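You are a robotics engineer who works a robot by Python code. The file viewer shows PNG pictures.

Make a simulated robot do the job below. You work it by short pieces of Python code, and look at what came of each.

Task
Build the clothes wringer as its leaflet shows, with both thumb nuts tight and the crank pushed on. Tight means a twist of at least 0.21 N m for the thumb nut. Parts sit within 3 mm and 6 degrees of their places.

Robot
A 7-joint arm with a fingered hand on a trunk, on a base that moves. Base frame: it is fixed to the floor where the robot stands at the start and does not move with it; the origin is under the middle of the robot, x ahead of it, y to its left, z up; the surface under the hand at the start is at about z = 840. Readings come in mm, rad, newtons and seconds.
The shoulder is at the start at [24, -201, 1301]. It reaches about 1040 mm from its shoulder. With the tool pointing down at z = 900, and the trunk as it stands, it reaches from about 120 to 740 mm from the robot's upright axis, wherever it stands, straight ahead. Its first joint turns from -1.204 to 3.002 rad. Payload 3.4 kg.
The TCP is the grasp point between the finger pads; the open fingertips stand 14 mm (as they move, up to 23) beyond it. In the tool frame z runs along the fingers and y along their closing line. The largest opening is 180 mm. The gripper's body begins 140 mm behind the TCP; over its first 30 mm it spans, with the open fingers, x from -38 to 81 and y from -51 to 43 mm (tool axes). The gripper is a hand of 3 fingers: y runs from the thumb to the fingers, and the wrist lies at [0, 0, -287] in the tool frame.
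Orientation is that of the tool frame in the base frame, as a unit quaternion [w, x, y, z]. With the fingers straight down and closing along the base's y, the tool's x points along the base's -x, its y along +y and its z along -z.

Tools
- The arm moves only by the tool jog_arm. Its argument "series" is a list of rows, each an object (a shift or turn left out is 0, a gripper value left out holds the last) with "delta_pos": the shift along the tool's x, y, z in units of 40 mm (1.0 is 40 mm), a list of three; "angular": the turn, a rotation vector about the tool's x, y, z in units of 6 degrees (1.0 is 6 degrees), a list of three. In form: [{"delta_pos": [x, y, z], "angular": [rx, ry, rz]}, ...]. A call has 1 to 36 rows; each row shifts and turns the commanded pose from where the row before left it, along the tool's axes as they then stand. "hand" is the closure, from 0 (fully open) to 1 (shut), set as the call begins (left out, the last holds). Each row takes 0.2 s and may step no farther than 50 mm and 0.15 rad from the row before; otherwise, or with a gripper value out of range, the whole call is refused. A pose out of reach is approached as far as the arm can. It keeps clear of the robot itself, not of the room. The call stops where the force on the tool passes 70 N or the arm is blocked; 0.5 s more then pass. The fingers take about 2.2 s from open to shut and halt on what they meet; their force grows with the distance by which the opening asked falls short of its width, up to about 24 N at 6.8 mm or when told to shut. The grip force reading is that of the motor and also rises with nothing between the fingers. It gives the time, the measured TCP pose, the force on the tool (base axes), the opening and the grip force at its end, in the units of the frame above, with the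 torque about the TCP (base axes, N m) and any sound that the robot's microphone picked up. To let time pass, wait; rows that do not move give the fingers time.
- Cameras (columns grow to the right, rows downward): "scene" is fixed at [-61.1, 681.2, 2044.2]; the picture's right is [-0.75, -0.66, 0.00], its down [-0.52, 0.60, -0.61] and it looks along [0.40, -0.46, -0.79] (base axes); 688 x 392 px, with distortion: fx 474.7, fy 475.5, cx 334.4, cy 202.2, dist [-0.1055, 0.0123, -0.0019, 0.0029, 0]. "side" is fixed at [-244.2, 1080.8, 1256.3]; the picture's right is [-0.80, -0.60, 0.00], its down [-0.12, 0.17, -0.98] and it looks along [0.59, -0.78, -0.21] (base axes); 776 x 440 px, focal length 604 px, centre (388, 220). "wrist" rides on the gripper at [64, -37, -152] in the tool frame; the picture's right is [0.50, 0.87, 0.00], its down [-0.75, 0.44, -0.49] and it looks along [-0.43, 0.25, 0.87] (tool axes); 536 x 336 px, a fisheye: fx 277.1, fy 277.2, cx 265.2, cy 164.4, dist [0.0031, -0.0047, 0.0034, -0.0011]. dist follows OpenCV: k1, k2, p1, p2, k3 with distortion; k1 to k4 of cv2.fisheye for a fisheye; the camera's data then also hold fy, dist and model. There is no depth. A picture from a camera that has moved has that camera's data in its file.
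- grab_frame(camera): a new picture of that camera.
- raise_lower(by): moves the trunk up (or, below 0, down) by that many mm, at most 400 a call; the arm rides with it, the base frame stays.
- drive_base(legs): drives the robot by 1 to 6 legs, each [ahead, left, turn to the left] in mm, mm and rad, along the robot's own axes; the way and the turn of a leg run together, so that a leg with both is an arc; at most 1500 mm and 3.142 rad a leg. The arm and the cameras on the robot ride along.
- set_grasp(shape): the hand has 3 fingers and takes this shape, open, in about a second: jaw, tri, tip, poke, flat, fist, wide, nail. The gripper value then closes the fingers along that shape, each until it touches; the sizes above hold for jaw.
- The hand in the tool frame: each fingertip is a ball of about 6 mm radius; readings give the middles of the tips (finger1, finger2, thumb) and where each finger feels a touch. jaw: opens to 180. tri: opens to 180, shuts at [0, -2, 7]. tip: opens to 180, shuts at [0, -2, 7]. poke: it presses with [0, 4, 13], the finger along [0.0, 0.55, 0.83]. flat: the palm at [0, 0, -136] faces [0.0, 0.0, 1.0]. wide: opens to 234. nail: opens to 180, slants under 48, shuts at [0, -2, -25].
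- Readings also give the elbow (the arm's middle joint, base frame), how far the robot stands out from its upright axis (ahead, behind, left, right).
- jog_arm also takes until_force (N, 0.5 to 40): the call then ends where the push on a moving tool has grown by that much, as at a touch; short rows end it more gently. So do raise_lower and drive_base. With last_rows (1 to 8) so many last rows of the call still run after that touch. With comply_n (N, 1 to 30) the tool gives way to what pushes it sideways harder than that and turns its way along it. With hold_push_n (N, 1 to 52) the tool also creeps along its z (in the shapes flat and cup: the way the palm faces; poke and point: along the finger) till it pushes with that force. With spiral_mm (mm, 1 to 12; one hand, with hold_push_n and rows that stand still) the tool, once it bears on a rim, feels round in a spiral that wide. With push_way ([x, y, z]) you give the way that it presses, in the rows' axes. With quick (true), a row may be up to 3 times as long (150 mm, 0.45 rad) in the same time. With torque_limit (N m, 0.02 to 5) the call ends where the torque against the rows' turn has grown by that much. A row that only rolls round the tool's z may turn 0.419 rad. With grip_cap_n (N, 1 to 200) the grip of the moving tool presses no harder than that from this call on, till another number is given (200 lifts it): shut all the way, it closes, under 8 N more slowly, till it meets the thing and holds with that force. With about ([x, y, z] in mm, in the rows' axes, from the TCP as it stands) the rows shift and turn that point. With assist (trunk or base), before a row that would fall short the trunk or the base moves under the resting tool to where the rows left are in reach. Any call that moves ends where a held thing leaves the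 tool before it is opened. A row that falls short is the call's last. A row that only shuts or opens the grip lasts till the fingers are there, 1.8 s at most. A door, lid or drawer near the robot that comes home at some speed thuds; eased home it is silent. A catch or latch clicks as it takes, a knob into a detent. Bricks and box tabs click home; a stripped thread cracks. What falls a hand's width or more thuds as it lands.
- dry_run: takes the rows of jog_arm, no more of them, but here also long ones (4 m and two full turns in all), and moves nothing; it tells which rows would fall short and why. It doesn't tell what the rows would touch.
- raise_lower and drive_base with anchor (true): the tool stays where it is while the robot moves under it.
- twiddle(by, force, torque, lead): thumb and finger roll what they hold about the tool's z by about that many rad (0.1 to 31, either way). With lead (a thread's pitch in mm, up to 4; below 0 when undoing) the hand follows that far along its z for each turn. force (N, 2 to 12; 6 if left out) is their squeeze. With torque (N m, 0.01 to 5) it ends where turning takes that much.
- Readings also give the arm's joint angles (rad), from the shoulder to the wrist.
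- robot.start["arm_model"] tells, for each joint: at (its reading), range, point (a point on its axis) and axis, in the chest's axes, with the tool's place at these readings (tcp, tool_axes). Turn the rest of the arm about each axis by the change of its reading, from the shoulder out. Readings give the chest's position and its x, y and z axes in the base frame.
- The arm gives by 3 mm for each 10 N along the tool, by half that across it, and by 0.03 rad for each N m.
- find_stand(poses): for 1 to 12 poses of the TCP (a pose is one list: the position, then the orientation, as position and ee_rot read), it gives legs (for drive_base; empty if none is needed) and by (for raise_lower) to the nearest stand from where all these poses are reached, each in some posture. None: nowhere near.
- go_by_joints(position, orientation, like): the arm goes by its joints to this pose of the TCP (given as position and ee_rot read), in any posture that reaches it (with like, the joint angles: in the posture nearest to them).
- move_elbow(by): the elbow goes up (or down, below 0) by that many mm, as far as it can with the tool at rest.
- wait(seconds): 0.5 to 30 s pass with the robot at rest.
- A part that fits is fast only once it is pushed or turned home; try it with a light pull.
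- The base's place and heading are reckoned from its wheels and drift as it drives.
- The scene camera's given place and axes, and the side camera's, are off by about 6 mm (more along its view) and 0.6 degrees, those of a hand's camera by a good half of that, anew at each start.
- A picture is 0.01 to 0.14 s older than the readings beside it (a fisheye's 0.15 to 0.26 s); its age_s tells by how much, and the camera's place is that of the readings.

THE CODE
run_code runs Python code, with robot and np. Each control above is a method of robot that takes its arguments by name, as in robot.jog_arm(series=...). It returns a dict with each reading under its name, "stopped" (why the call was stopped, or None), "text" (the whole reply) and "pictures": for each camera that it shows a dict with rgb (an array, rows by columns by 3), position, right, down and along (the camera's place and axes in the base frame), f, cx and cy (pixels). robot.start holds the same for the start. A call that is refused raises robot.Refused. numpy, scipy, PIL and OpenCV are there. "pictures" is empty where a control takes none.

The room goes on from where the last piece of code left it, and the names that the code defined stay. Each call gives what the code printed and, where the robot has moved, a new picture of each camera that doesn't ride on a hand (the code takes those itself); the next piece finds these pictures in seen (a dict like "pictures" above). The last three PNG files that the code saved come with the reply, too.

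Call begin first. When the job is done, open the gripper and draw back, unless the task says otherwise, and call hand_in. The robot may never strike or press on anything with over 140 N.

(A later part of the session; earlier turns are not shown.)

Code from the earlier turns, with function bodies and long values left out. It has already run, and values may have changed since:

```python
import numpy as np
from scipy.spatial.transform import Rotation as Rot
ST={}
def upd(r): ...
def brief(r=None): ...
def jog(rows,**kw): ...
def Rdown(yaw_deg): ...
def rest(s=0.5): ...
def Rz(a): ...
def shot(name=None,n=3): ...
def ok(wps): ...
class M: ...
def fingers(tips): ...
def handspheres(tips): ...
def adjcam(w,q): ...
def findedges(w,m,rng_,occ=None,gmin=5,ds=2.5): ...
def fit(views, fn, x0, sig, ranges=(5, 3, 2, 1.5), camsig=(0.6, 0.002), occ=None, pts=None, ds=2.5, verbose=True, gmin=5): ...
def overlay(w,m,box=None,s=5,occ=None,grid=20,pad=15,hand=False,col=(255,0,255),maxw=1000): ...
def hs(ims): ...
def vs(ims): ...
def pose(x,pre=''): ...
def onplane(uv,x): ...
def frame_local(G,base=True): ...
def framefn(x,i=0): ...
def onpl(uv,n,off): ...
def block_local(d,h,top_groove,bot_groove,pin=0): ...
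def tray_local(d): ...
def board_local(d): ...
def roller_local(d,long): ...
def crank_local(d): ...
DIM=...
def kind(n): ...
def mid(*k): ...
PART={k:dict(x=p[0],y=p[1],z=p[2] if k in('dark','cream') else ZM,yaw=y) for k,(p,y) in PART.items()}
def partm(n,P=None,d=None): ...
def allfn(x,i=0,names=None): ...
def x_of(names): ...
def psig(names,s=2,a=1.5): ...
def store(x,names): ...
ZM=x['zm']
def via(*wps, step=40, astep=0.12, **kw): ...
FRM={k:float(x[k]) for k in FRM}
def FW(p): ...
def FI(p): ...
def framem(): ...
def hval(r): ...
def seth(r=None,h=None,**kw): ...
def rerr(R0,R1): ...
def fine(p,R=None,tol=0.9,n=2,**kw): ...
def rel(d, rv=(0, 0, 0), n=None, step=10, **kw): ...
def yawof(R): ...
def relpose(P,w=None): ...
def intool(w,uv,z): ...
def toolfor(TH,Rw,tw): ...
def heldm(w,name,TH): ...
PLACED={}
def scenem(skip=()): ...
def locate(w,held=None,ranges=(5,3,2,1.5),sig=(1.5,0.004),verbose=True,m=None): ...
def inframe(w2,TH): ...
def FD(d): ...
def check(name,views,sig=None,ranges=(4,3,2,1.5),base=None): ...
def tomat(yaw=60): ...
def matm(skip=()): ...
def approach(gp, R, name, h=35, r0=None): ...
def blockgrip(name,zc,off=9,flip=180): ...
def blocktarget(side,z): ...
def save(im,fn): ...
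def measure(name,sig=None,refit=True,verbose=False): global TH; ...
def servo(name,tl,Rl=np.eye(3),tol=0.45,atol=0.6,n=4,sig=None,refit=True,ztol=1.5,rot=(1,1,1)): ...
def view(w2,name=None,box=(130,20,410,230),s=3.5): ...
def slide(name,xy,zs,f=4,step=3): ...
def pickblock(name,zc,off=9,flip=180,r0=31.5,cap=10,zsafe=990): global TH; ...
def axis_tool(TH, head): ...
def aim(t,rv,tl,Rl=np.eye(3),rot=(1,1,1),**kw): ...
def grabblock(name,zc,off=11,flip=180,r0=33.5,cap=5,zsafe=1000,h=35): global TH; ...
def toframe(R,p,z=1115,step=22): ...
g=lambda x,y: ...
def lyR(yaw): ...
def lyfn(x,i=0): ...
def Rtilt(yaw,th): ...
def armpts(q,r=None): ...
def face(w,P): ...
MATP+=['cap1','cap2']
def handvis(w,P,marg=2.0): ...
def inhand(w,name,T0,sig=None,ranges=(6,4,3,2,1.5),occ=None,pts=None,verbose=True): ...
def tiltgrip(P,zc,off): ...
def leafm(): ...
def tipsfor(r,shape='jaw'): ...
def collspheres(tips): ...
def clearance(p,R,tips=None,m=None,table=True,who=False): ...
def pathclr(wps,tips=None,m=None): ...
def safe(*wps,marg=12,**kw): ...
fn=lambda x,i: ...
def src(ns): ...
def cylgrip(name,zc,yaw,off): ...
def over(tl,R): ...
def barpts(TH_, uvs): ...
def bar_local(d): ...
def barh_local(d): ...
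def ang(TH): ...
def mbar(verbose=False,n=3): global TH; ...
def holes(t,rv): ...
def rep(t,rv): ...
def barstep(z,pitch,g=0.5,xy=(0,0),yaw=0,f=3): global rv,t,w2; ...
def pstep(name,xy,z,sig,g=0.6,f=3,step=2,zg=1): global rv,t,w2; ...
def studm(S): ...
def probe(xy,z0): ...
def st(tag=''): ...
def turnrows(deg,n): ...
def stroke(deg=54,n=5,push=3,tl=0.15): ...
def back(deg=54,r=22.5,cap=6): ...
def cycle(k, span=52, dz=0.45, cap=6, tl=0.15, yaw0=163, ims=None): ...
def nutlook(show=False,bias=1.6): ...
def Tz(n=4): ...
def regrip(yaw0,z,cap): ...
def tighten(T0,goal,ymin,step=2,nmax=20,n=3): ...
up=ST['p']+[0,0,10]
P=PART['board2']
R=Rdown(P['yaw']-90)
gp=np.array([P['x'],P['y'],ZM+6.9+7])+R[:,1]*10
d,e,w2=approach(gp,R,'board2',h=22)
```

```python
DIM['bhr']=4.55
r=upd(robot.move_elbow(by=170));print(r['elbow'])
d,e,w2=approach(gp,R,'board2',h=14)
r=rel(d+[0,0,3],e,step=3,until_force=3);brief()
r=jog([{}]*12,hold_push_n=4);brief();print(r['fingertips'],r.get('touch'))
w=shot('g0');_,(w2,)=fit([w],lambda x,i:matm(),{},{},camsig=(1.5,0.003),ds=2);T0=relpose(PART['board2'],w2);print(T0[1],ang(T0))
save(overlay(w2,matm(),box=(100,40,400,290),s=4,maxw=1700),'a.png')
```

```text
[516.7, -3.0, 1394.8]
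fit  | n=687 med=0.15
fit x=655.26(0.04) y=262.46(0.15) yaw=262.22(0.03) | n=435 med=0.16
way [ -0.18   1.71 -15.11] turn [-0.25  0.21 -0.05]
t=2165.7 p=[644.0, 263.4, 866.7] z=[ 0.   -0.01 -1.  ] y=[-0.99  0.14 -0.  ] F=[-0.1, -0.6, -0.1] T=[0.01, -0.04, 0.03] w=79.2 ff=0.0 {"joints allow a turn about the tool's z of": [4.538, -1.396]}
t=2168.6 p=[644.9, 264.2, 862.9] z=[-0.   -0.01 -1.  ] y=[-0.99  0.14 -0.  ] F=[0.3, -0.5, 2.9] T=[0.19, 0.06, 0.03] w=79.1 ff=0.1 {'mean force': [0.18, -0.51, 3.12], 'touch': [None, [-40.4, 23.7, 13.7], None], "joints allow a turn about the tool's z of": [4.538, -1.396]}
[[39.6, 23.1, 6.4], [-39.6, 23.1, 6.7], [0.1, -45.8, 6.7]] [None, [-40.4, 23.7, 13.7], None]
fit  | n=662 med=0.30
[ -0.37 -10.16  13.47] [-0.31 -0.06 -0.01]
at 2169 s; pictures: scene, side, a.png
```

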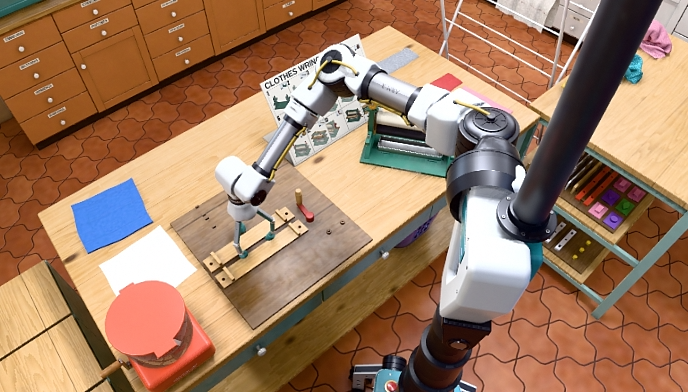

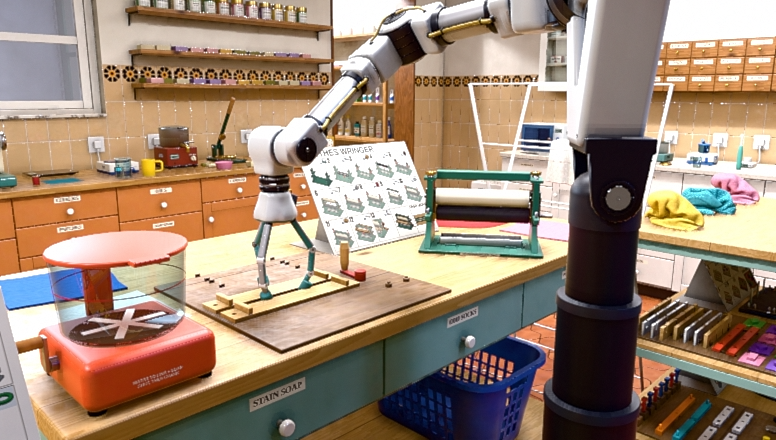

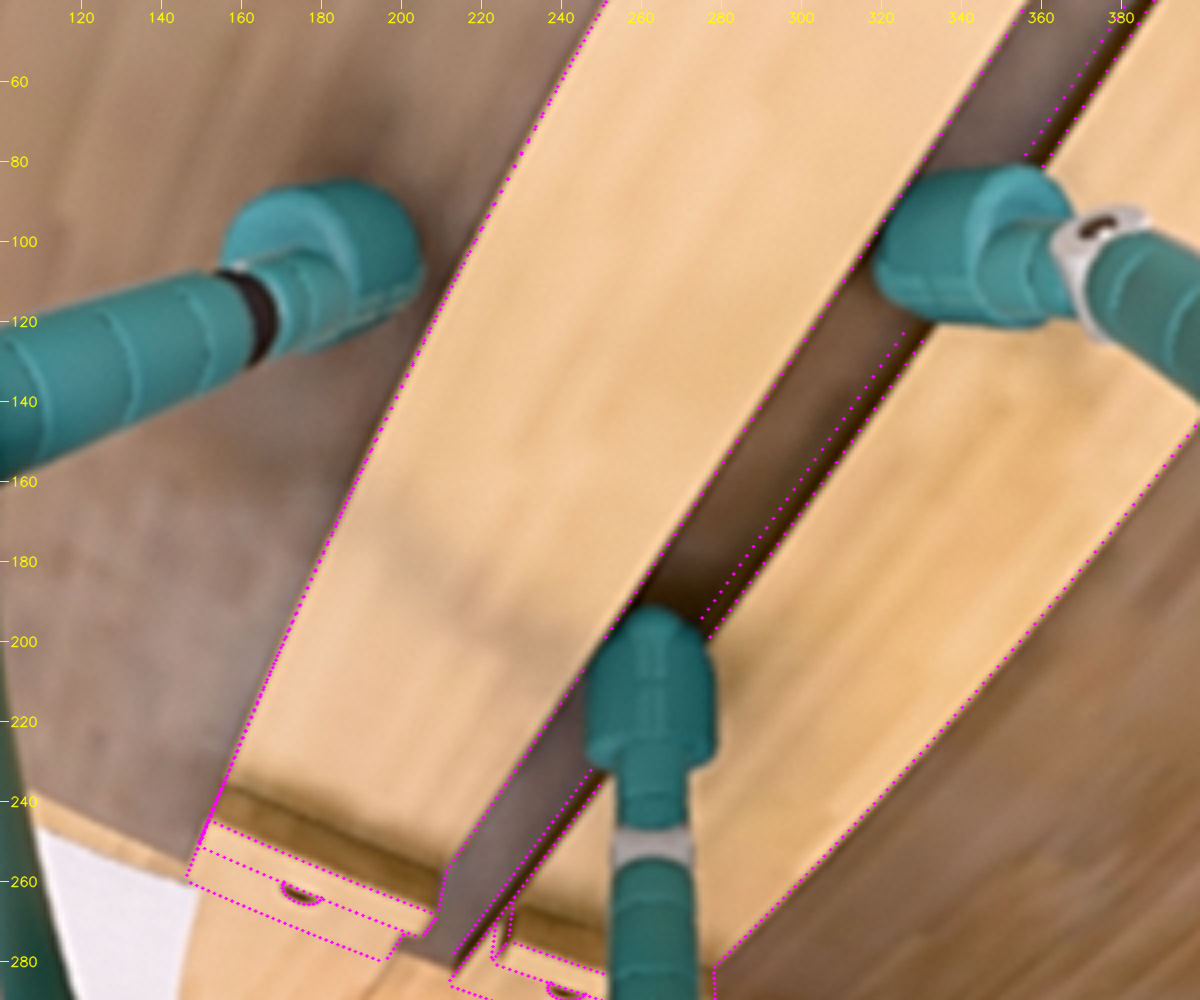

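```python
r=jog([{}]*12,hand=1.0,grip_cap_n=5,hold_push_n=4);brief();print(r['fingertips'],r.get('touch'))
tc=r['touch'];T0=(T0[0],np.array([T0[1][0],(tc[0][1]+tc[1][1])/4+tc[2][1]/2,T0[1][2]]))
w=shot('g');TH,m=inhand(w,'board',T0,sig=dict(x=1,y=2,z=.4,a=.3,b=.3,c=2),ranges=(4,3,2,1.5));print(TH[1],ang(TH))
rel([0,0,6],step=3)
for i in range(3):
    rest(3);w=shot('g2');TH,m=inhand(w,'board',TH,sig=dict(x=.5,y=1,z=.5,a=1,b=1,c=1),ranges=(3,2,1.5));print(TH[1],ang(TH),ST['r']['mean force'],ST['r']['fingertips'],ST['r'].get('touch'),ST['r']['finger_force'])
save(overlay(w,m,box=(100,0,400,290),s=4,maxw=1700),'a.png')
```

```text
t=2172.1 p=[645.0, 265.4, 862.6] z=[ 0. -0. -1.] y=[-0.99  0.13 -0.  ] F=[-0.8, 1.2, 5.0] T=[0.11, 0.03, 0.02] w=63.5 ff=4.8 {'mean force': [-0.77, 1.29, 3.45], 'touch': [[29.7, 15.4, 8.6], [-30.0, 16.2, 10.7], [-0.3, -35.6, 7.1]], "joints allow a turn about the tool's z of": [4.538, -1.396]}
[[29.5, 17.9, 6.0], [-29.3, 19.1, 4.9], [0.2, -39.3, 6.9]] [[29.7, 15.4, 8.6], [-30.0, 16.2, 10.7], [-0.3, -35.6, 7.1]]
fit x=0.14(0.44) y=-0.72(0.05) z=0.38(0.22) a=0.14(0.25) b=0.07(0.16) c=-0.13(0.04) | n=282 med=0.12
[ -0.23 -10.62  13.85] [-0.17  0.   -0.14]
fit x=0.16(0.37) y=-0.75(0.06) z=0.37(0.23) a=0.51(0.39) b=0.29(0.16) c=-0.32(0.04) | n=285 med=0.12
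[ -0.06 -11.37  14.21] [ 0.34  0.29 -0.46] [-0.06, -0.05, -1.18] [[29.7, 16.9, 6.8], [-29.3, 18.1, 7.3], [-0.6, -40.5, 7.1]] [[30.1, 13.1, 6.9], [-28.7, 14.3, 6.6], [0.1, -37.2, 6.6]] 4.3
fit x=0.04(0.37) y=-0.00(0.06) z=0.03(0.23) a=0.09(0.39) b=-0.02(0.16) c=0.00(0.04) | n=284 med=0.11
[ -0.03 -11.37  14.24] [ 0.44  0.27 -0.45] [-0.04, -0.09, -1.39] [[29.7, 16.9, 6.8], [-29.3, 18.1, 7.3], [-0.6, -40.5, 7.1]] [[30.1, 13.0, 6.8], [-28.3, 13.8, 7.2], [0.9, -36.1, 7.3]] 4.9
fit x=0.01(0.37) y=0.00(0.06) z=0.00(0.23) a=0.01(0.39) b=-0.00(0.16) c=-0.00(0.04) | n=285 med=0.12
[ -0.02 -11.36  14.24] [ 0.44  0.27 -0.45] [-0.03, -0.09, -1.09] [[29.7, 16.9, 6.8], [-29.3, 18.1, 7.3], [-0.6, -40.5, 7.1]] [[30.0, 12.8, 7.0], [-28.8, 14.1, 7.7], [-0.2, -37.4, 6.9]] 4.6
at 2184 s; pictures: scene, side, a.png
```

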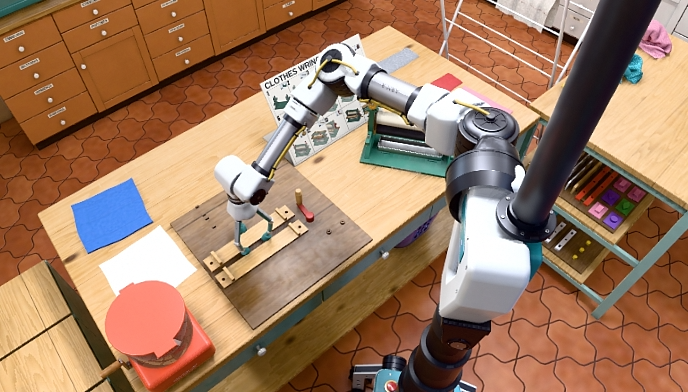

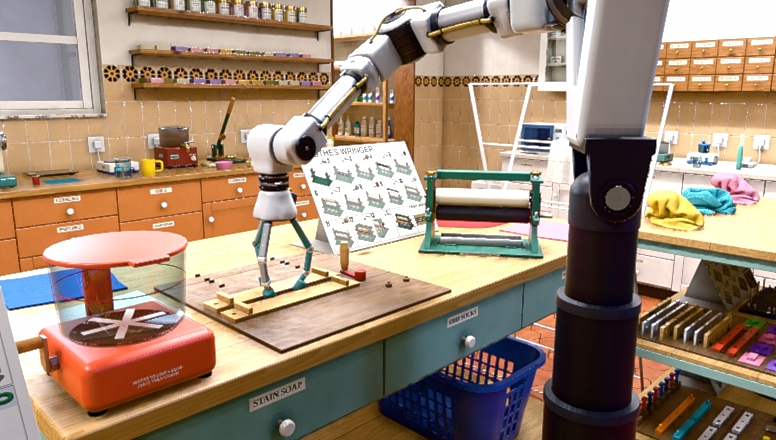

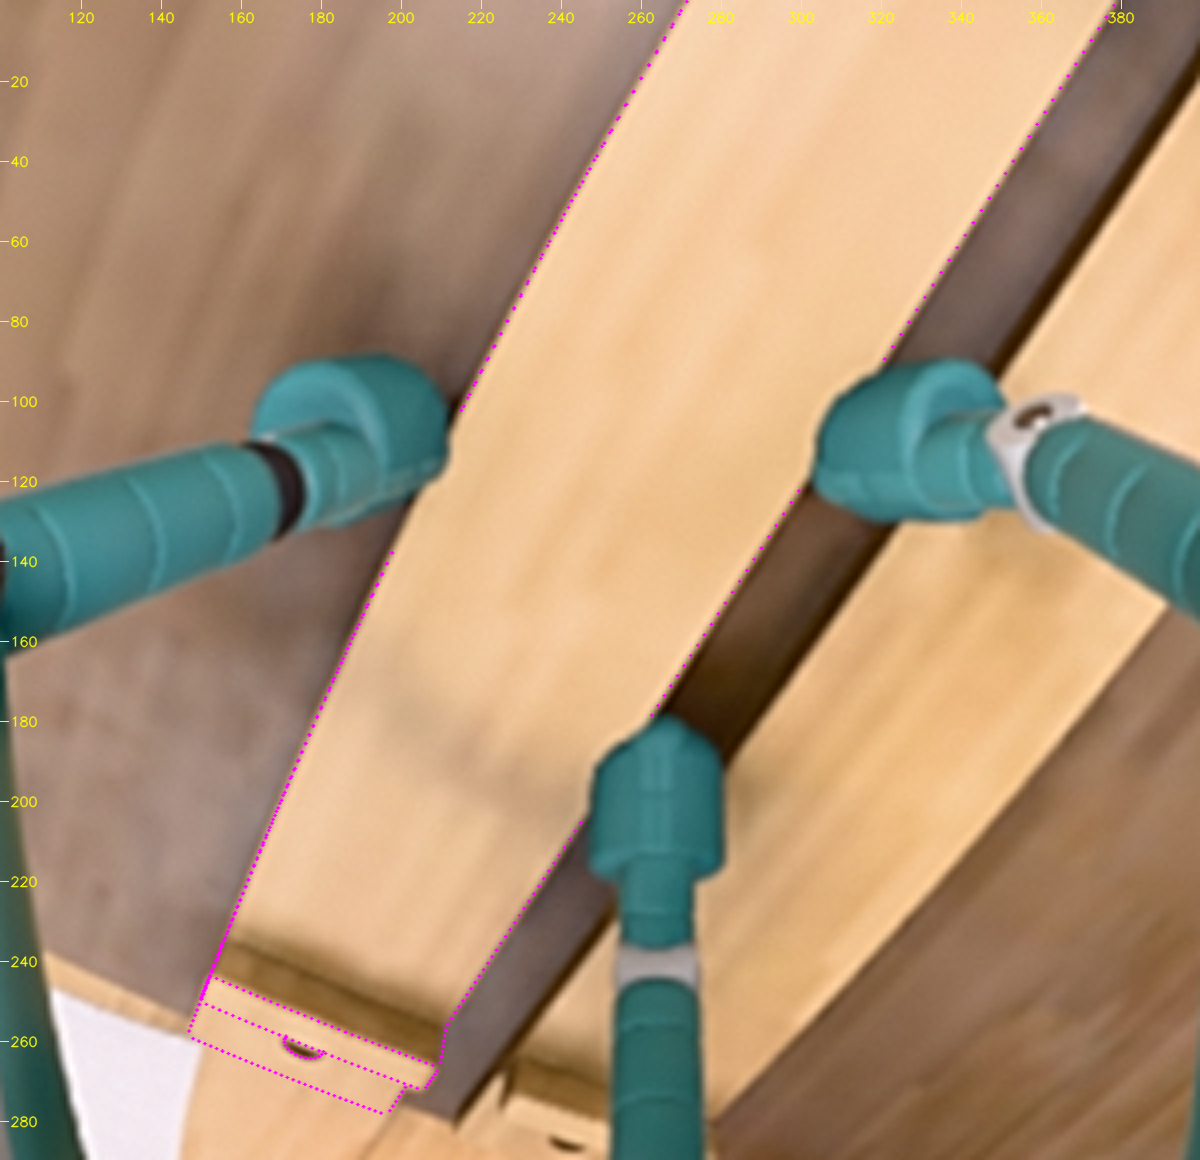

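```python
MATP[:]=['board1','crank']
BP_=np.array([[x_,y_,z_] for x_ in np.linspace(-152,152,39) for y_ in(-25,0,25) for z_ in(0,8.4)]+[[x_,y_,20.3] for x_ in(-118,118) for y_ in(-25,0,25)])
def ptsclr(X,m):
    best=1e9
    for N,d in m.occ:
        h=X@N.T-d;dist=np.where(h.max(1)>0,np.sqrt((np.maximum(h,0)**2).sum(1)) if len(d)==6 else h.max(1),h.max(1));best=min(best,dist.min())
    return best
def heldclr(wps,pts):
    m=scenem()+leafm()+matm();p0,R0=ST['p'],ST['R'];out=[]
    for p1,R1 in wps:
        R1=R0 if R1 is None else R1;p1=np.array(p1,float);rv=Rot.from_matrix(R0.T@R1).as_rotvec();n=int(max(np.linalg.norm(p1-p0)/20,np.linalg.norm(rv)/0.1))+2;c=[]
        for s in np.linspace(0,1,n)[1:]:
            Rr=R0@Rot.from_rotvec(rv*s).as_matrix();c.append(ptsclr((pts@TH[0].T+TH[1])@Rr.T+p0+(p1-p0)*s,m))
        out.append(min(c));p0,R0=p1,R1
    return np.array(out)
def Rl_(roll,pitch=0,flip=0): return Rot.from_rotvec(np.radians([roll,pitch,0])).as_matrix()@Rz(flip)
def boardpose(y,z,roll,flip=0): return toolfor(TH,Rz(FRM['fyaw'])@Rl_(roll,0,flip),FW([0,y,z]))
for z in(965,955,951,949,946):
    p,R=boardpose(66.1,z,-5);print(z,clearance(p,R,who=True),R[:,2],yawof(R))
wps=[(ST['p']+[0,0,70],None),([620,120,1030],Rdown(160)),([570,-100,1100],Rdown(135)),boardpose(90,1086,0),boardpose(90,1000,-5),boardpose(82,975,-5)]
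print(pathclr(wps),heldclr(wps,BP_),ok(wps))
```

```text
965 (np.float64(6.904030913436259), (59, [41.0, 24.0, -11.0], [487.0, -397.0, 994.0])) [-0.04  0.09 -1.  ] 116.55334217459651
955 (np.float64(3.735178814160122), (59, [50.0, 29.0, -24.0], [478.0, -398.0, 997.0])) [-0.04  0.09 -1.  ] 116.55334217459651
951 (np.float64(1.967147737252958), (59, [50.0, 29.0, -24.0], [478.0, -398.0, 993.0])) [-0.04  0.09 -1.  ] 116.55334217459651
949 (np.float64(1.5806347812044805), (59, [50.0, 29.0, -24.0], [478.0, -398.0, 991.0])) [-0.04  0.09 -1.  ] 116.55334217459651
946 (np.float64(1.0008653471317075), (59, [50.0, 29.0, -24.0], [478.0, -398.0, 988.0])) [-0.04  0.09 -1.  ] 116.55334217459651
[ 5.22 64.36 92.39 34.64 34.22 24.7 ] [15.6  17.96 97.25 33.8  26.01 19.54] True
at 2184 s; pictures: scene, side
```

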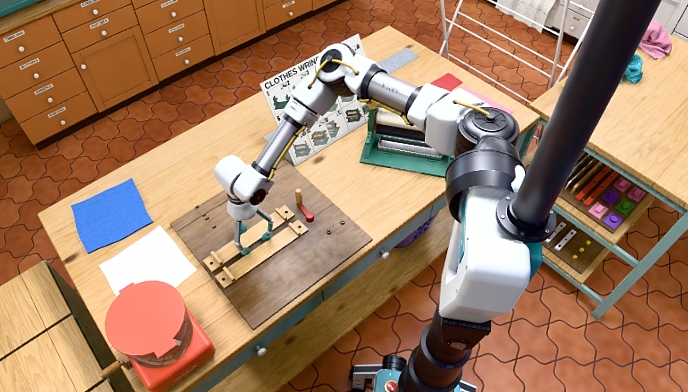

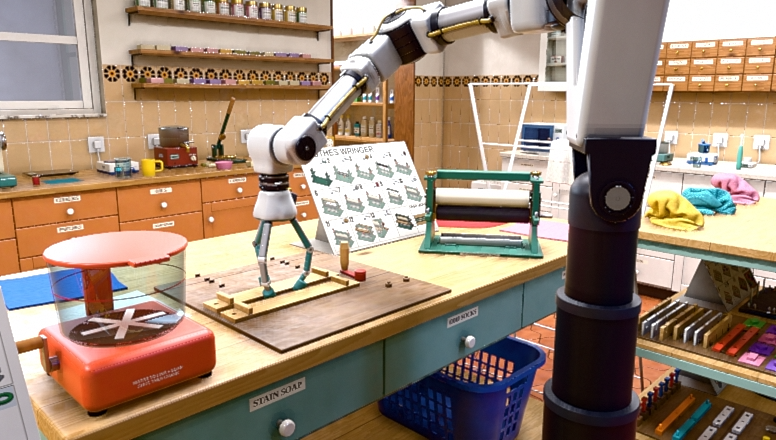

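```python
wps[0]=(ST['p']+[0,0,100],None)
via(*wps[:3],step=15,astep=0.04);w=shot('g2');TH,m=inhand(w,'board',TH,sig=dict(x=.5,y=1,z=.5,a=1,b=1,c=1),ranges=(3,2,1.5));print(TH[1],ang(TH),ST['r']['elbow'])
via(boardpose(90,1086,0),boardpose(90,1000,-5),boardpose(80,975,-5),step=13,astep=0.04);rest(1);print(ST['r']['elbow'])
TB0=np.array([-0.2,-11.4,14.1])
def mboard(verbose=False,n=3,flip=0):
    global TH
    w=shot('last',n=n)
    TH,_=inhand(w,'board',(TH[0],np.array([TB0[0],TH[1][1],TH[1][2]])),sig=dict(x=.25,y=1,z=.5,a=1,b=1,c=1),ranges=(3,2,1.5),verbose=verbose)
    w2=locate(w,('board',TH),verbose=verbose);t,rv=inframe(w2,(TH[0]@Rz(flip),TH[1]));return t,rv,w2
t,rv,w2=mboard(True);print(t,rv,TH[1],ang(TH))
save(view(w2,'board',box=(60,0,480,310),s=3.6),'a.png')
```

```text
fit x=0.35(0.36) y=-0.13(0.08) z=0.55(0.29) a=0.00(0.42) b=-0.29(0.17) c=0.30(0.06) | n=293 med=0.21
[  0.34 -11.49  14.79] [ 0.44 -0.02 -0.16] [278.2, -319.9, 1383.9]
[196.0, -339.9, 1348.3]
fit x=0.09(0.23) y=0.16(0.06) z=0.15(0.24) a=-0.37(0.40) b=0.02(0.13) c=0.02(0.04) | n=295 med=0.20
fit  | n=817 med=0.37
[  0.04  79.91 972.94] [-5.46  0.32 -0.05] [ -0.11 -11.34  14.95] [ 0.08 -0.   -0.13]
at 2202 s; pictures: scene, side, a.png
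```

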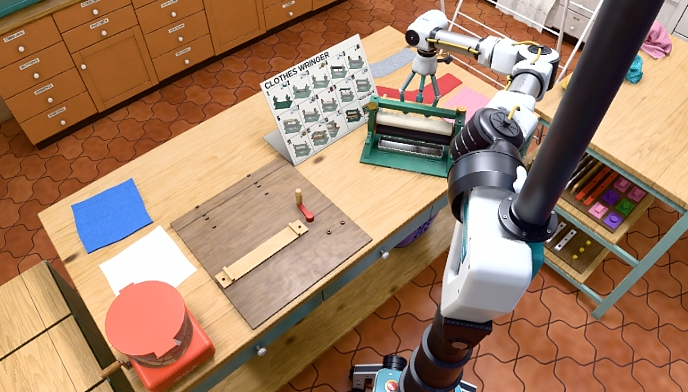

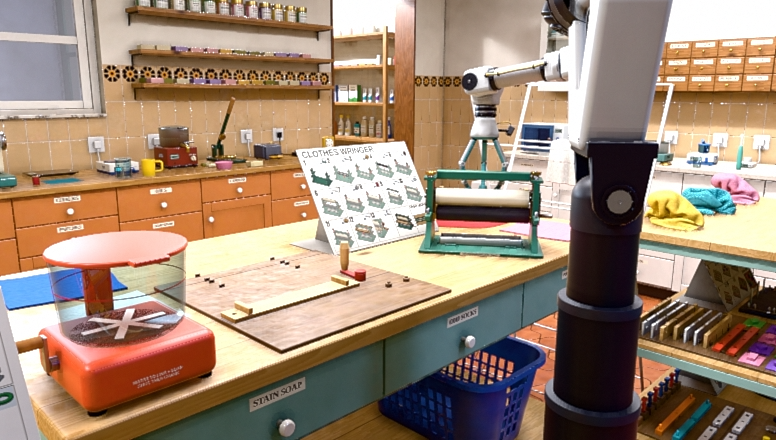

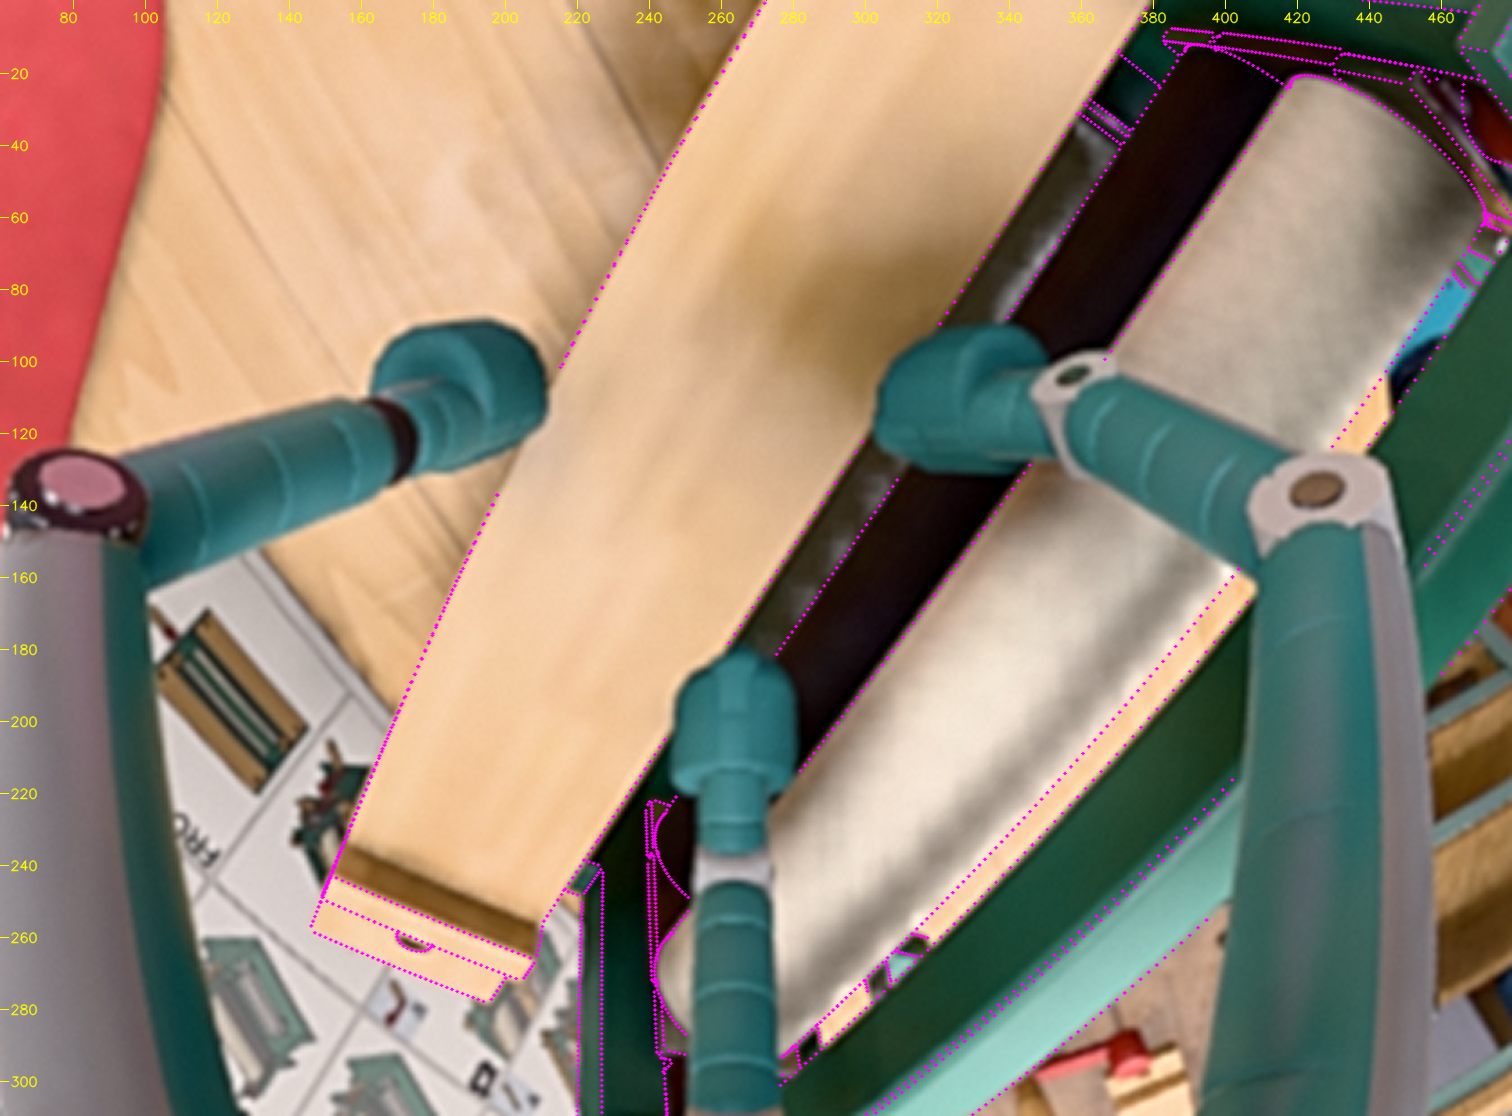

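```python
def brep(t,rv,Y):
    Rl=Rot.from_rotvec(np.radians(rv)).as_matrix();H=np.array([Rl@[s*138,0,0]+t-[s*138.02,Y,0] for s in(-1,1)])
    print('rv',rv,'L',H[0],'R',H[1],'F',ST['r'].get('mean force'),'T',ST['r']['wrist_torque'],'TH',TH[1],ang(TH));return H
def bstep(Y,z,roll,pitch=0,g=0.5,f=3,step=1.5,flip=0):
    global t,rv,w2
    d=np.array([(0-t[0])*g,(Y-t[1])*g,z-t[2]]);e=np.array([(roll-rv[0])*g,(pitch-rv[1])*g,(0-rv[2])*g])
    ew=FD(np.radians(e));r=rel(FD(d)-np.cross(ew,ST['R']@TH[1]),ew,step=step,until_force=f);s=r['stopped'];rest(0.5)
    t,rv,w2=mboard(flip=flip);H=brep(t,rv,Y)
    if s: print('   STOP')
    return H,s
Y=66.1
H,s=bstep(Y,963,-5,g=1,step=4)
for i in range(4):
    H,s=bstep(Y,960.5,-5)
    if np.abs(H[:,:2]).max()<0.7: break
for z in(958.5,957,955.5,954,952.5,951):
    H,s=bstep(Y,z,-5)
    if s or ST['r']['mean force'][2]>-0.4: break
save(view(w2,'board',box=(120,190,260,300),s=8),'a.png')
```

```text
rv [-6.16 -0.26 -0.05] L [  0.15  -0.09 962.61] R [  0.11  -0.27 963.89] F [0.02, -0.1, -0.74] T [0.0, -0.04, -0.01] TH [ -0.06 -11.46  14.64] [-0.19  0.07 -0.15]
rv [-5.24 -0.08 -0.11] L [  0.48   0.26 960.42] R [  0.44  -0.26 960.85] F [-0.19, -0.07, -0.81] T [0.02, 0.0, 0.03] TH [ -0.04 -11.49  14.51] [-0.3   0.11 -0.15]
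rv [-5.28 -0.1  -0.1 ] L [ -0.     0.65 957.88] R [ -0.04   0.18 958.41] F [0.15, 0.15, -0.74] T [0.01, -0.02, 0.0] TH [ -0.04 -11.47  14.53] [-0.31  0.11 -0.16]
rv [-5.19 -0.06 -0.06] L [  0.08   0.45 957.  ] R [  0.04   0.17 957.3 ] F [-0.05, 0.24, -0.78] T [-0.02, 0.02, 0.01] TH [ -0.04 -11.48  14.56] [-0.25  0.1  -0.14]
rv [-5.17 -0.07 -0.04] L [ -0.43  -0.16 955.42] R [ -0.47  -0.32 955.78] F [0.12, 0.12, -0.91] T [-0.01, 0.01, 0.02] TH [ -0.03 -11.49  14.56] [-0.25  0.11 -0.14]
rv [-4.61 -0.02 -0.1 ] L [ -0.07   0.51 954.57] R [ -0.12   0.01 954.69] F [-0.69, 0.86, -0.82] T [0.01, 0.02, -0.01] TH [ -0.03 -11.36  14.62] [-0.24  0.1  -0.13]
rv [-5.08 -0.14 -0.03] L [ -0.17  -0.16 951.95] R [ -0.21  -0.27 952.61] F [0.01, -0.27, -1.05] T [-0.03, 0.04, 0.0] TH [ -0.04 -11.49  14.59] [-0.21  0.13 -0.14]
rv [-4.93 -0.04 -0.04] L [  0.04  -0.19 951.04] R [  0.    -0.36 951.23] F [0.5, 0.03, -0.64] T [-0.01, 0.01, 0.0] TH [ -0.04 -11.48  14.53] [-0.15  0.06 -0.14]
at 2217 s; pictures: scene, side, a.png
```

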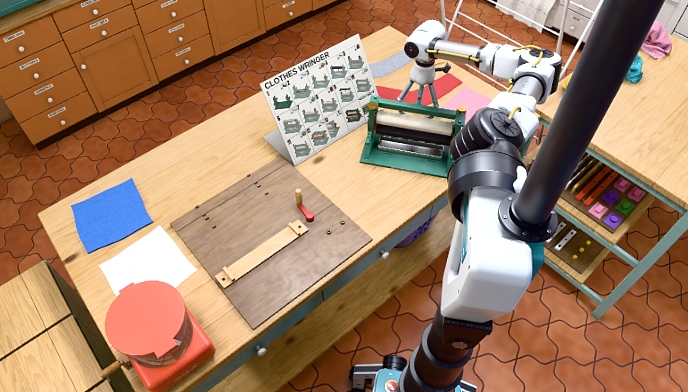

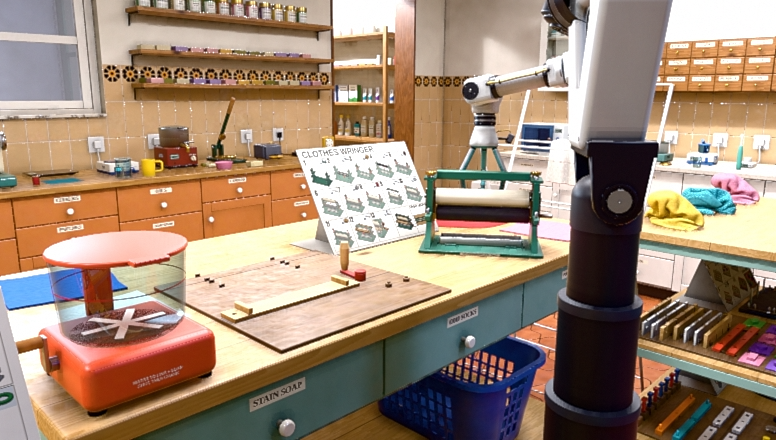

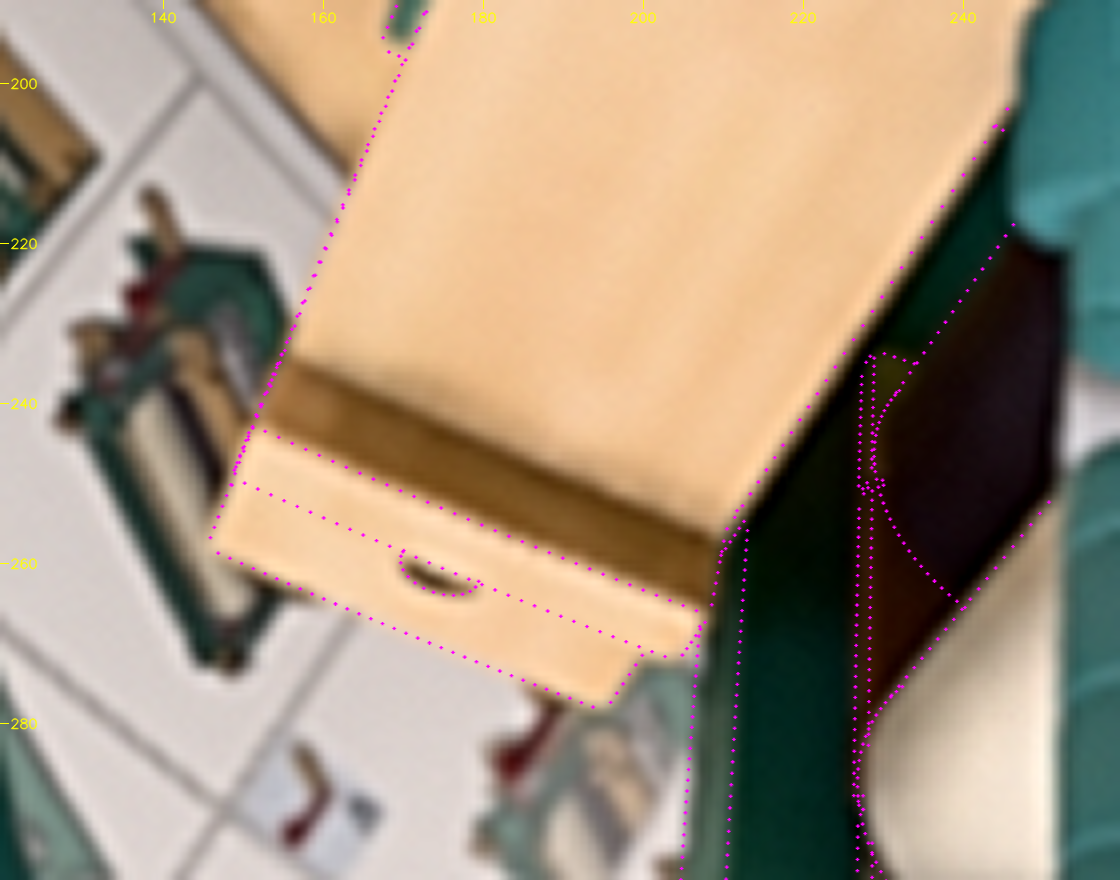

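```python
for z in(949.5,948,946.5,945.3):
    H,s=bstep(Y-0.2,z,-5,g=0.4)
    if s or ST['r']['mean force'][2]>0.2 or np.hypot(*ST['r']['mean force'][:2])>1.8: break
print(ST['r']['touch'],ST['r']['fingertips'])
save(view(w2,'board',box=(120,190,260,300),s=8),'a.png')
```

```text
rv [-4.75 -0.06 -0.04] L [ -0.     0.13 949.64] R [ -0.04  -0.07 949.93] F [-0.55, 2.4, 0.16] T [0.05, 0.01, -0.01] TH [ -0.03 -11.13  14.43] [-0.26  0.04 -0.15]
[[29.2, 12.8, 7.2], [-29.2, 13.5, 7.0], [-0.7, -37.6, 7.2]] [[29.8, 17.0, 6.8], [-29.3, 18.1, 7.3], [-0.6, -40.5, 7.1]]
at 2219 s; pictures: scene, side, a.png
```

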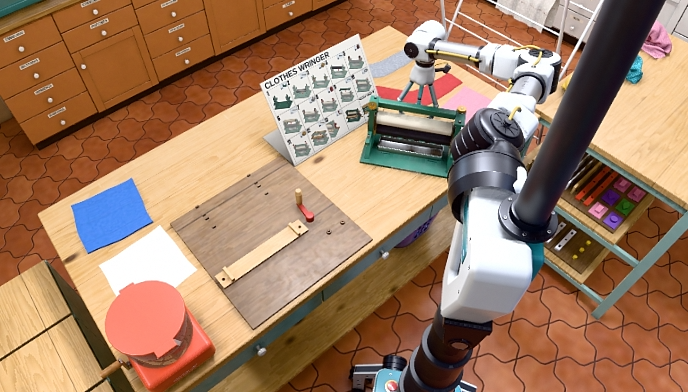

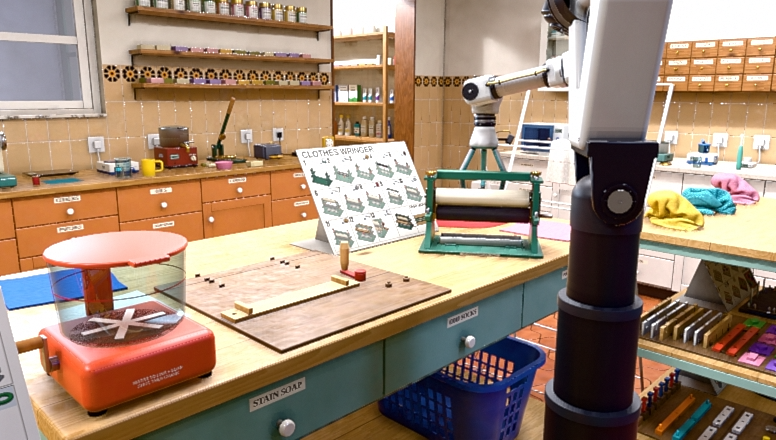

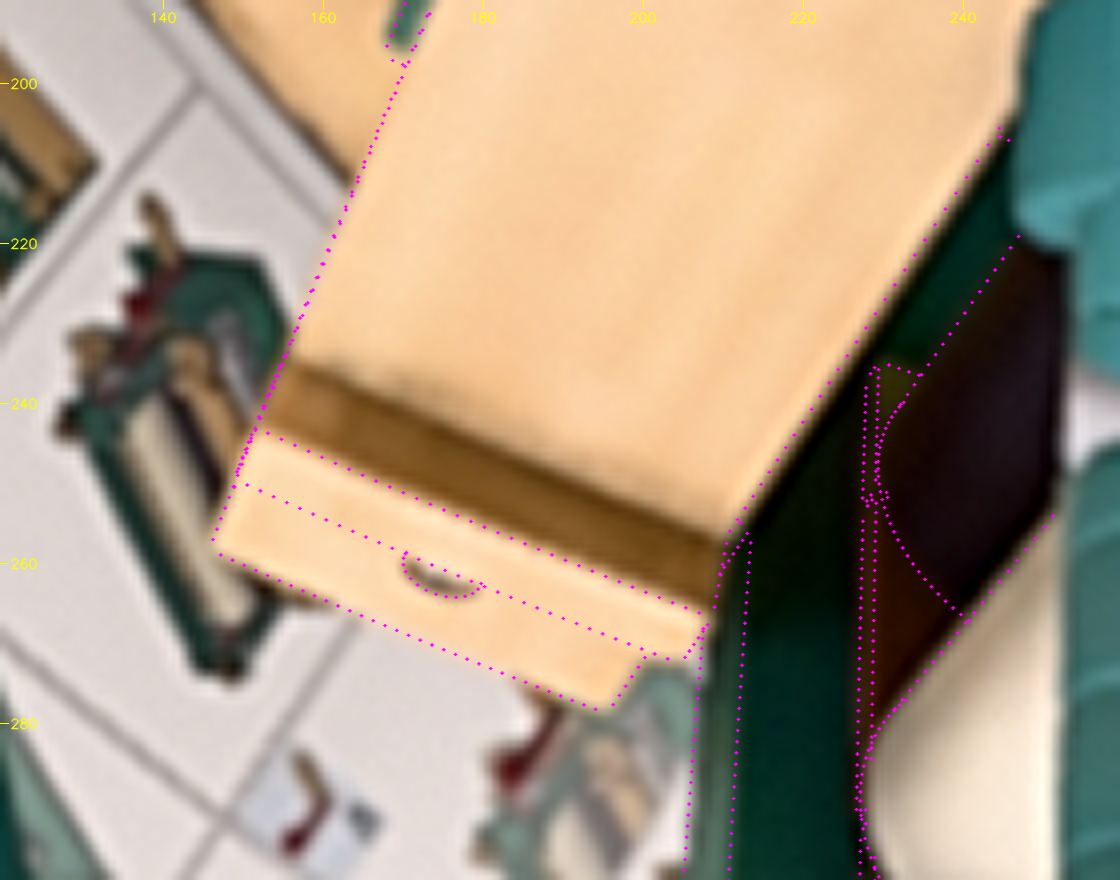

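```python
for z in(948,946.5):
    H,s=bstep(Y-0.7,z,-4.5,g=0.5,f=3.5)
    if s or ST['r']['mean force'][2]>1 or np.hypot(*ST['r']['mean force'][:2])>3: break
print(ST['r']['touch'])
seth(43.5);brief();print(ST['r']['fingertips'],ST['r'].get('touch'))
r=rel(FD([0,1.0,12]),step=3,until_force=4);brief()
r=rel(FD([0,22,25]),step=5,until_force=4);brief()
if not r['stopped']:
    rel(FD([0,10,40]),step=10,until_force=4)
    PLACED['board2']=(np.eye(3),np.array([0,66.1,943.2]))
    w=shot('c_b2');x,ws,m,o=check('board2',[w],sig=dict(x=1,y=1,z=3,a=3,b=1,c=.5))
    save(overlay(ws[0],m+o,box=(60,0,480,310),s=3.6,maxw=1700),'a.png')
```

```text
rv [-4.48  0.06 -0.11] L [  0.21   0.71 948.23] R [  0.17   0.17 947.98] F [0.03, 0.75, -0.49] T [0.02, 0.01, 0.0] TH [ -0.05 -11.34  14.53] [-0.26 -0.01 -0.14]
rv [-5.01  0.07 -0.02] L [  0.07   0.14 946.22] R [  0.03   0.02 945.89] F [0.88, 0.26, -0.44] T [0.05, 0.01, 0.04] TH [ -0.04 -11.46  14.55] [-0.14 -0.06 -0.13]
[[29.7, 12.7, 7.5], [-29.2, 13.5, 6.9], [-0.2, -36.4, 6.6]]
t=2224.3 p=[536.1, -399.0, 964.5] z=[-0.04  0.07 -1.  ] y=[-0.45  0.89  0.07] F=[2.6, -1.2, 1.2] T=[0.03, 0.13, 0.07] w=72.6 ff=0.0 {'mean force': [1.54, -1.65, 0.43], 'touch': [[55.9, 37.4, -22.0], [-54.4, 36.9, -21.6], None]}
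[[35.5, 20.1, 7.1], [-35.3, 20.1, 7.6], [0.0, -44.4, 7.2]] [[55.9, 37.4, -22.0], [-54.4, 36.9, -21.6], None]
t=2225.8 p=[535.1, -399.5, 974.6] z=[-0.03  0.07 -1.  ] y=[-0.46  0.89  0.07] F=[0.3, -0.9, 0.4] T=[0.01, 0.02, 0.02] w=74.8 ff=0.1 {"joints allow a turn about the tool's z of": [5.061, -0.873]}
t=2227.8 p=[545.0, -419.5, 999.9] z=[-0.03  0.07 -1.  ] y=[-0.46  0.89  0.07] F=[-0.6, -0.2, 0.6] T=[-0.01, 0.01, -0.01] w=75.1 ff=0.0 {"joints allow a turn about the tool's z of": [5.061, -0.873]}
fit x=1.16(0.22) y=66.36(0.14) z=943.91(0.38) a=-1.03(0.64) b=0.34(0.26) c=-0.04(0.09) | n=355 med=0.28
at 2230 s; pictures: scene, side, a.png
```

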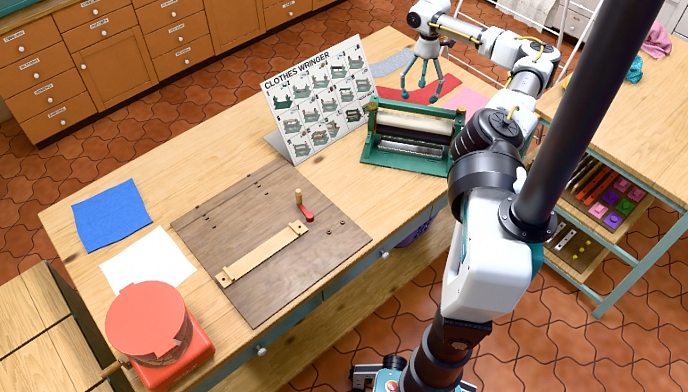

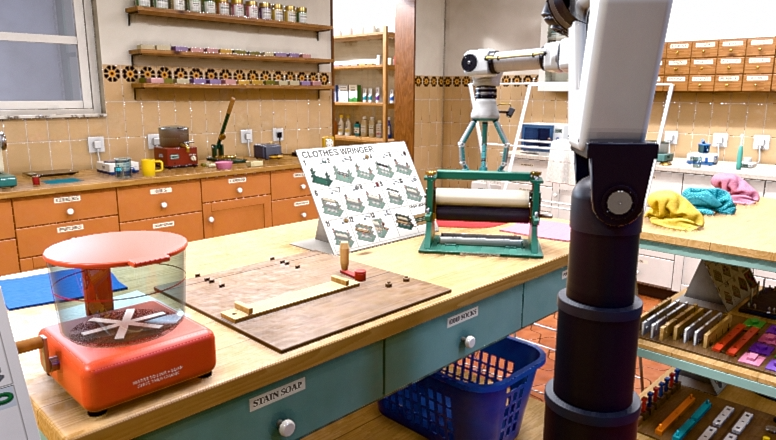

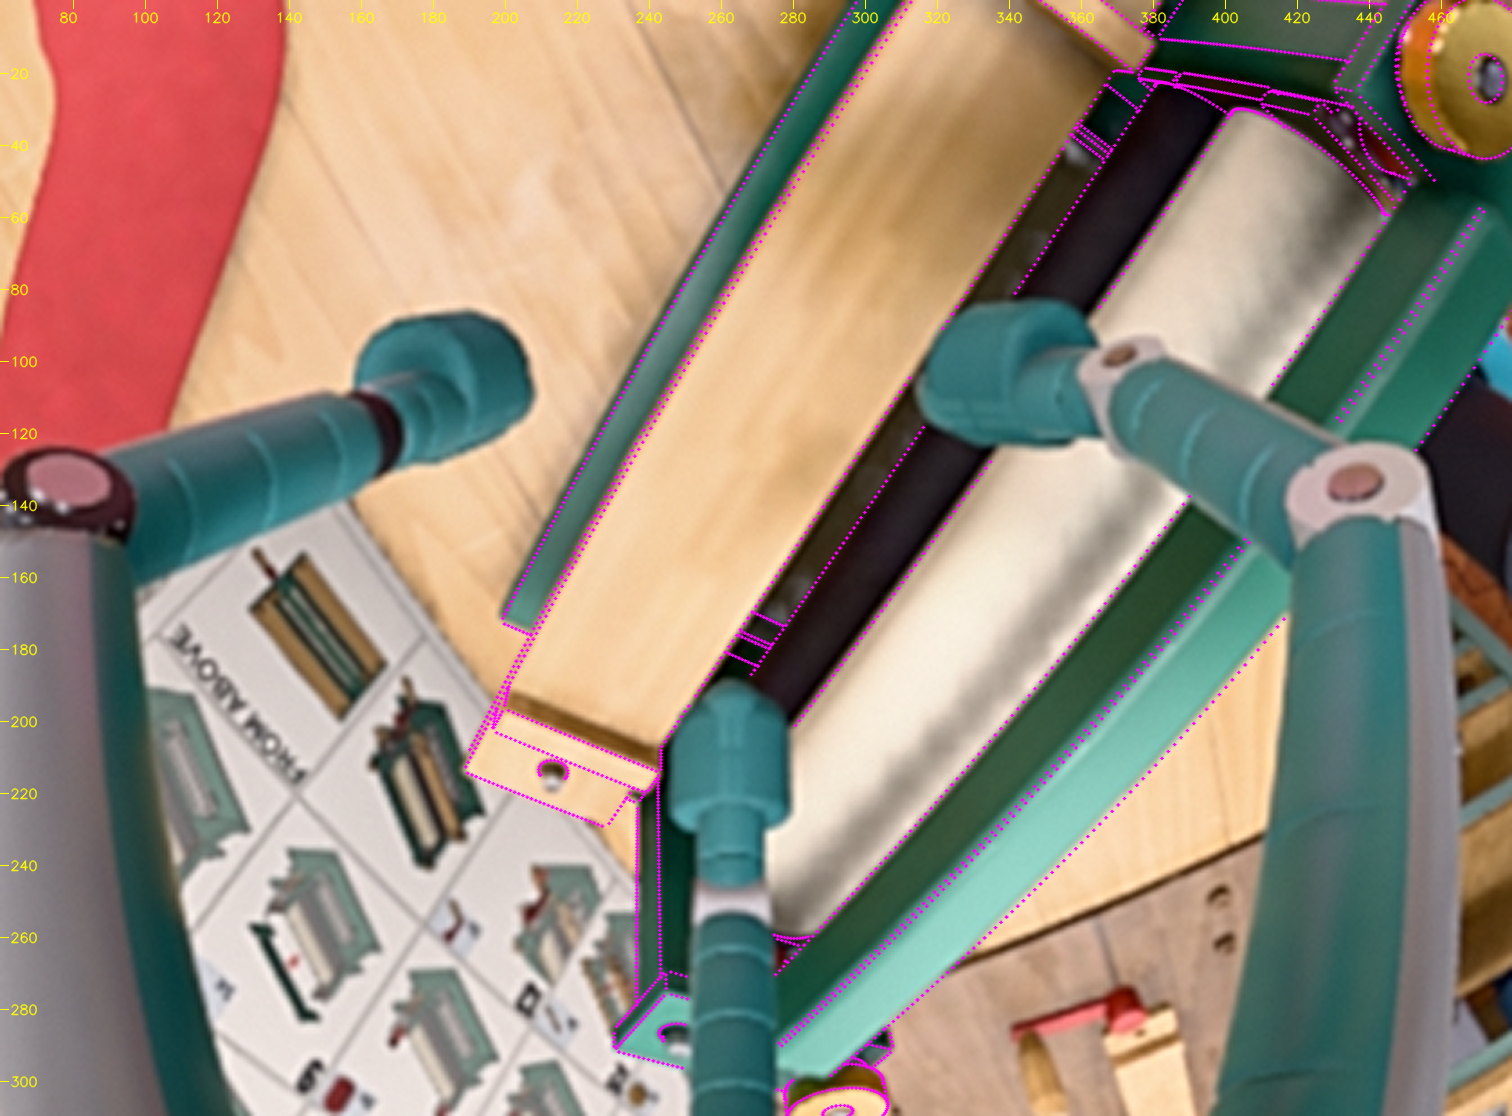

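```python
PLACED['board2']=(np.eye(3),np.array([0.3,66.2,943.4]))
safe(([ST['p'][0],ST['p'][1],1115],Rdown(117)),([560,-200,1115],Rdown(55)),([620,150,1030],Rdown(0)),marg=10)
seth(46)
P=PART['board1'];R=Rdown(P['yaw']+90);gp=np.array([P['x'],P['y'],ZM+6.9+7])+R[:,1]*10
safe((gp+[0,0,60],R));print(ST['r']['elbow'],ST['r']['joint angles'])
if ST['r']['elbow'][2]<1330: print(upd(robot.move_elbow(by=1400-ST['r']['elbow'][2]))['elbow'])
d,e,w2=approach(gp,R,'board1',h=20);print(PART['board1'])
save(overlay(w2,matm(),box=(60,0,480,310),s=3.6,maxw=1700),'a.png')
```

```text
[516.2, -43.1, 1383.9] [1.545, 0.801, -2.061, 1.85, 1.393, -1.093, 1.761]
fit  | n=537 med=0.22
fit x=590.03(0.04) y=270.99(0.13) yaw=262.16(0.03) | n=450 med=0.14
way [ -1.22   0.61 -19.22] turn [-0.    0.15  0.02]
{'x': np.float64(590.0258896345823), 'y': np.float64(270.9910355187903), 'z': 849.7743620388777, 'yaw': np.float64(262.1604349866886)}
at 2242 s; pictures: scene, side, a.png
```

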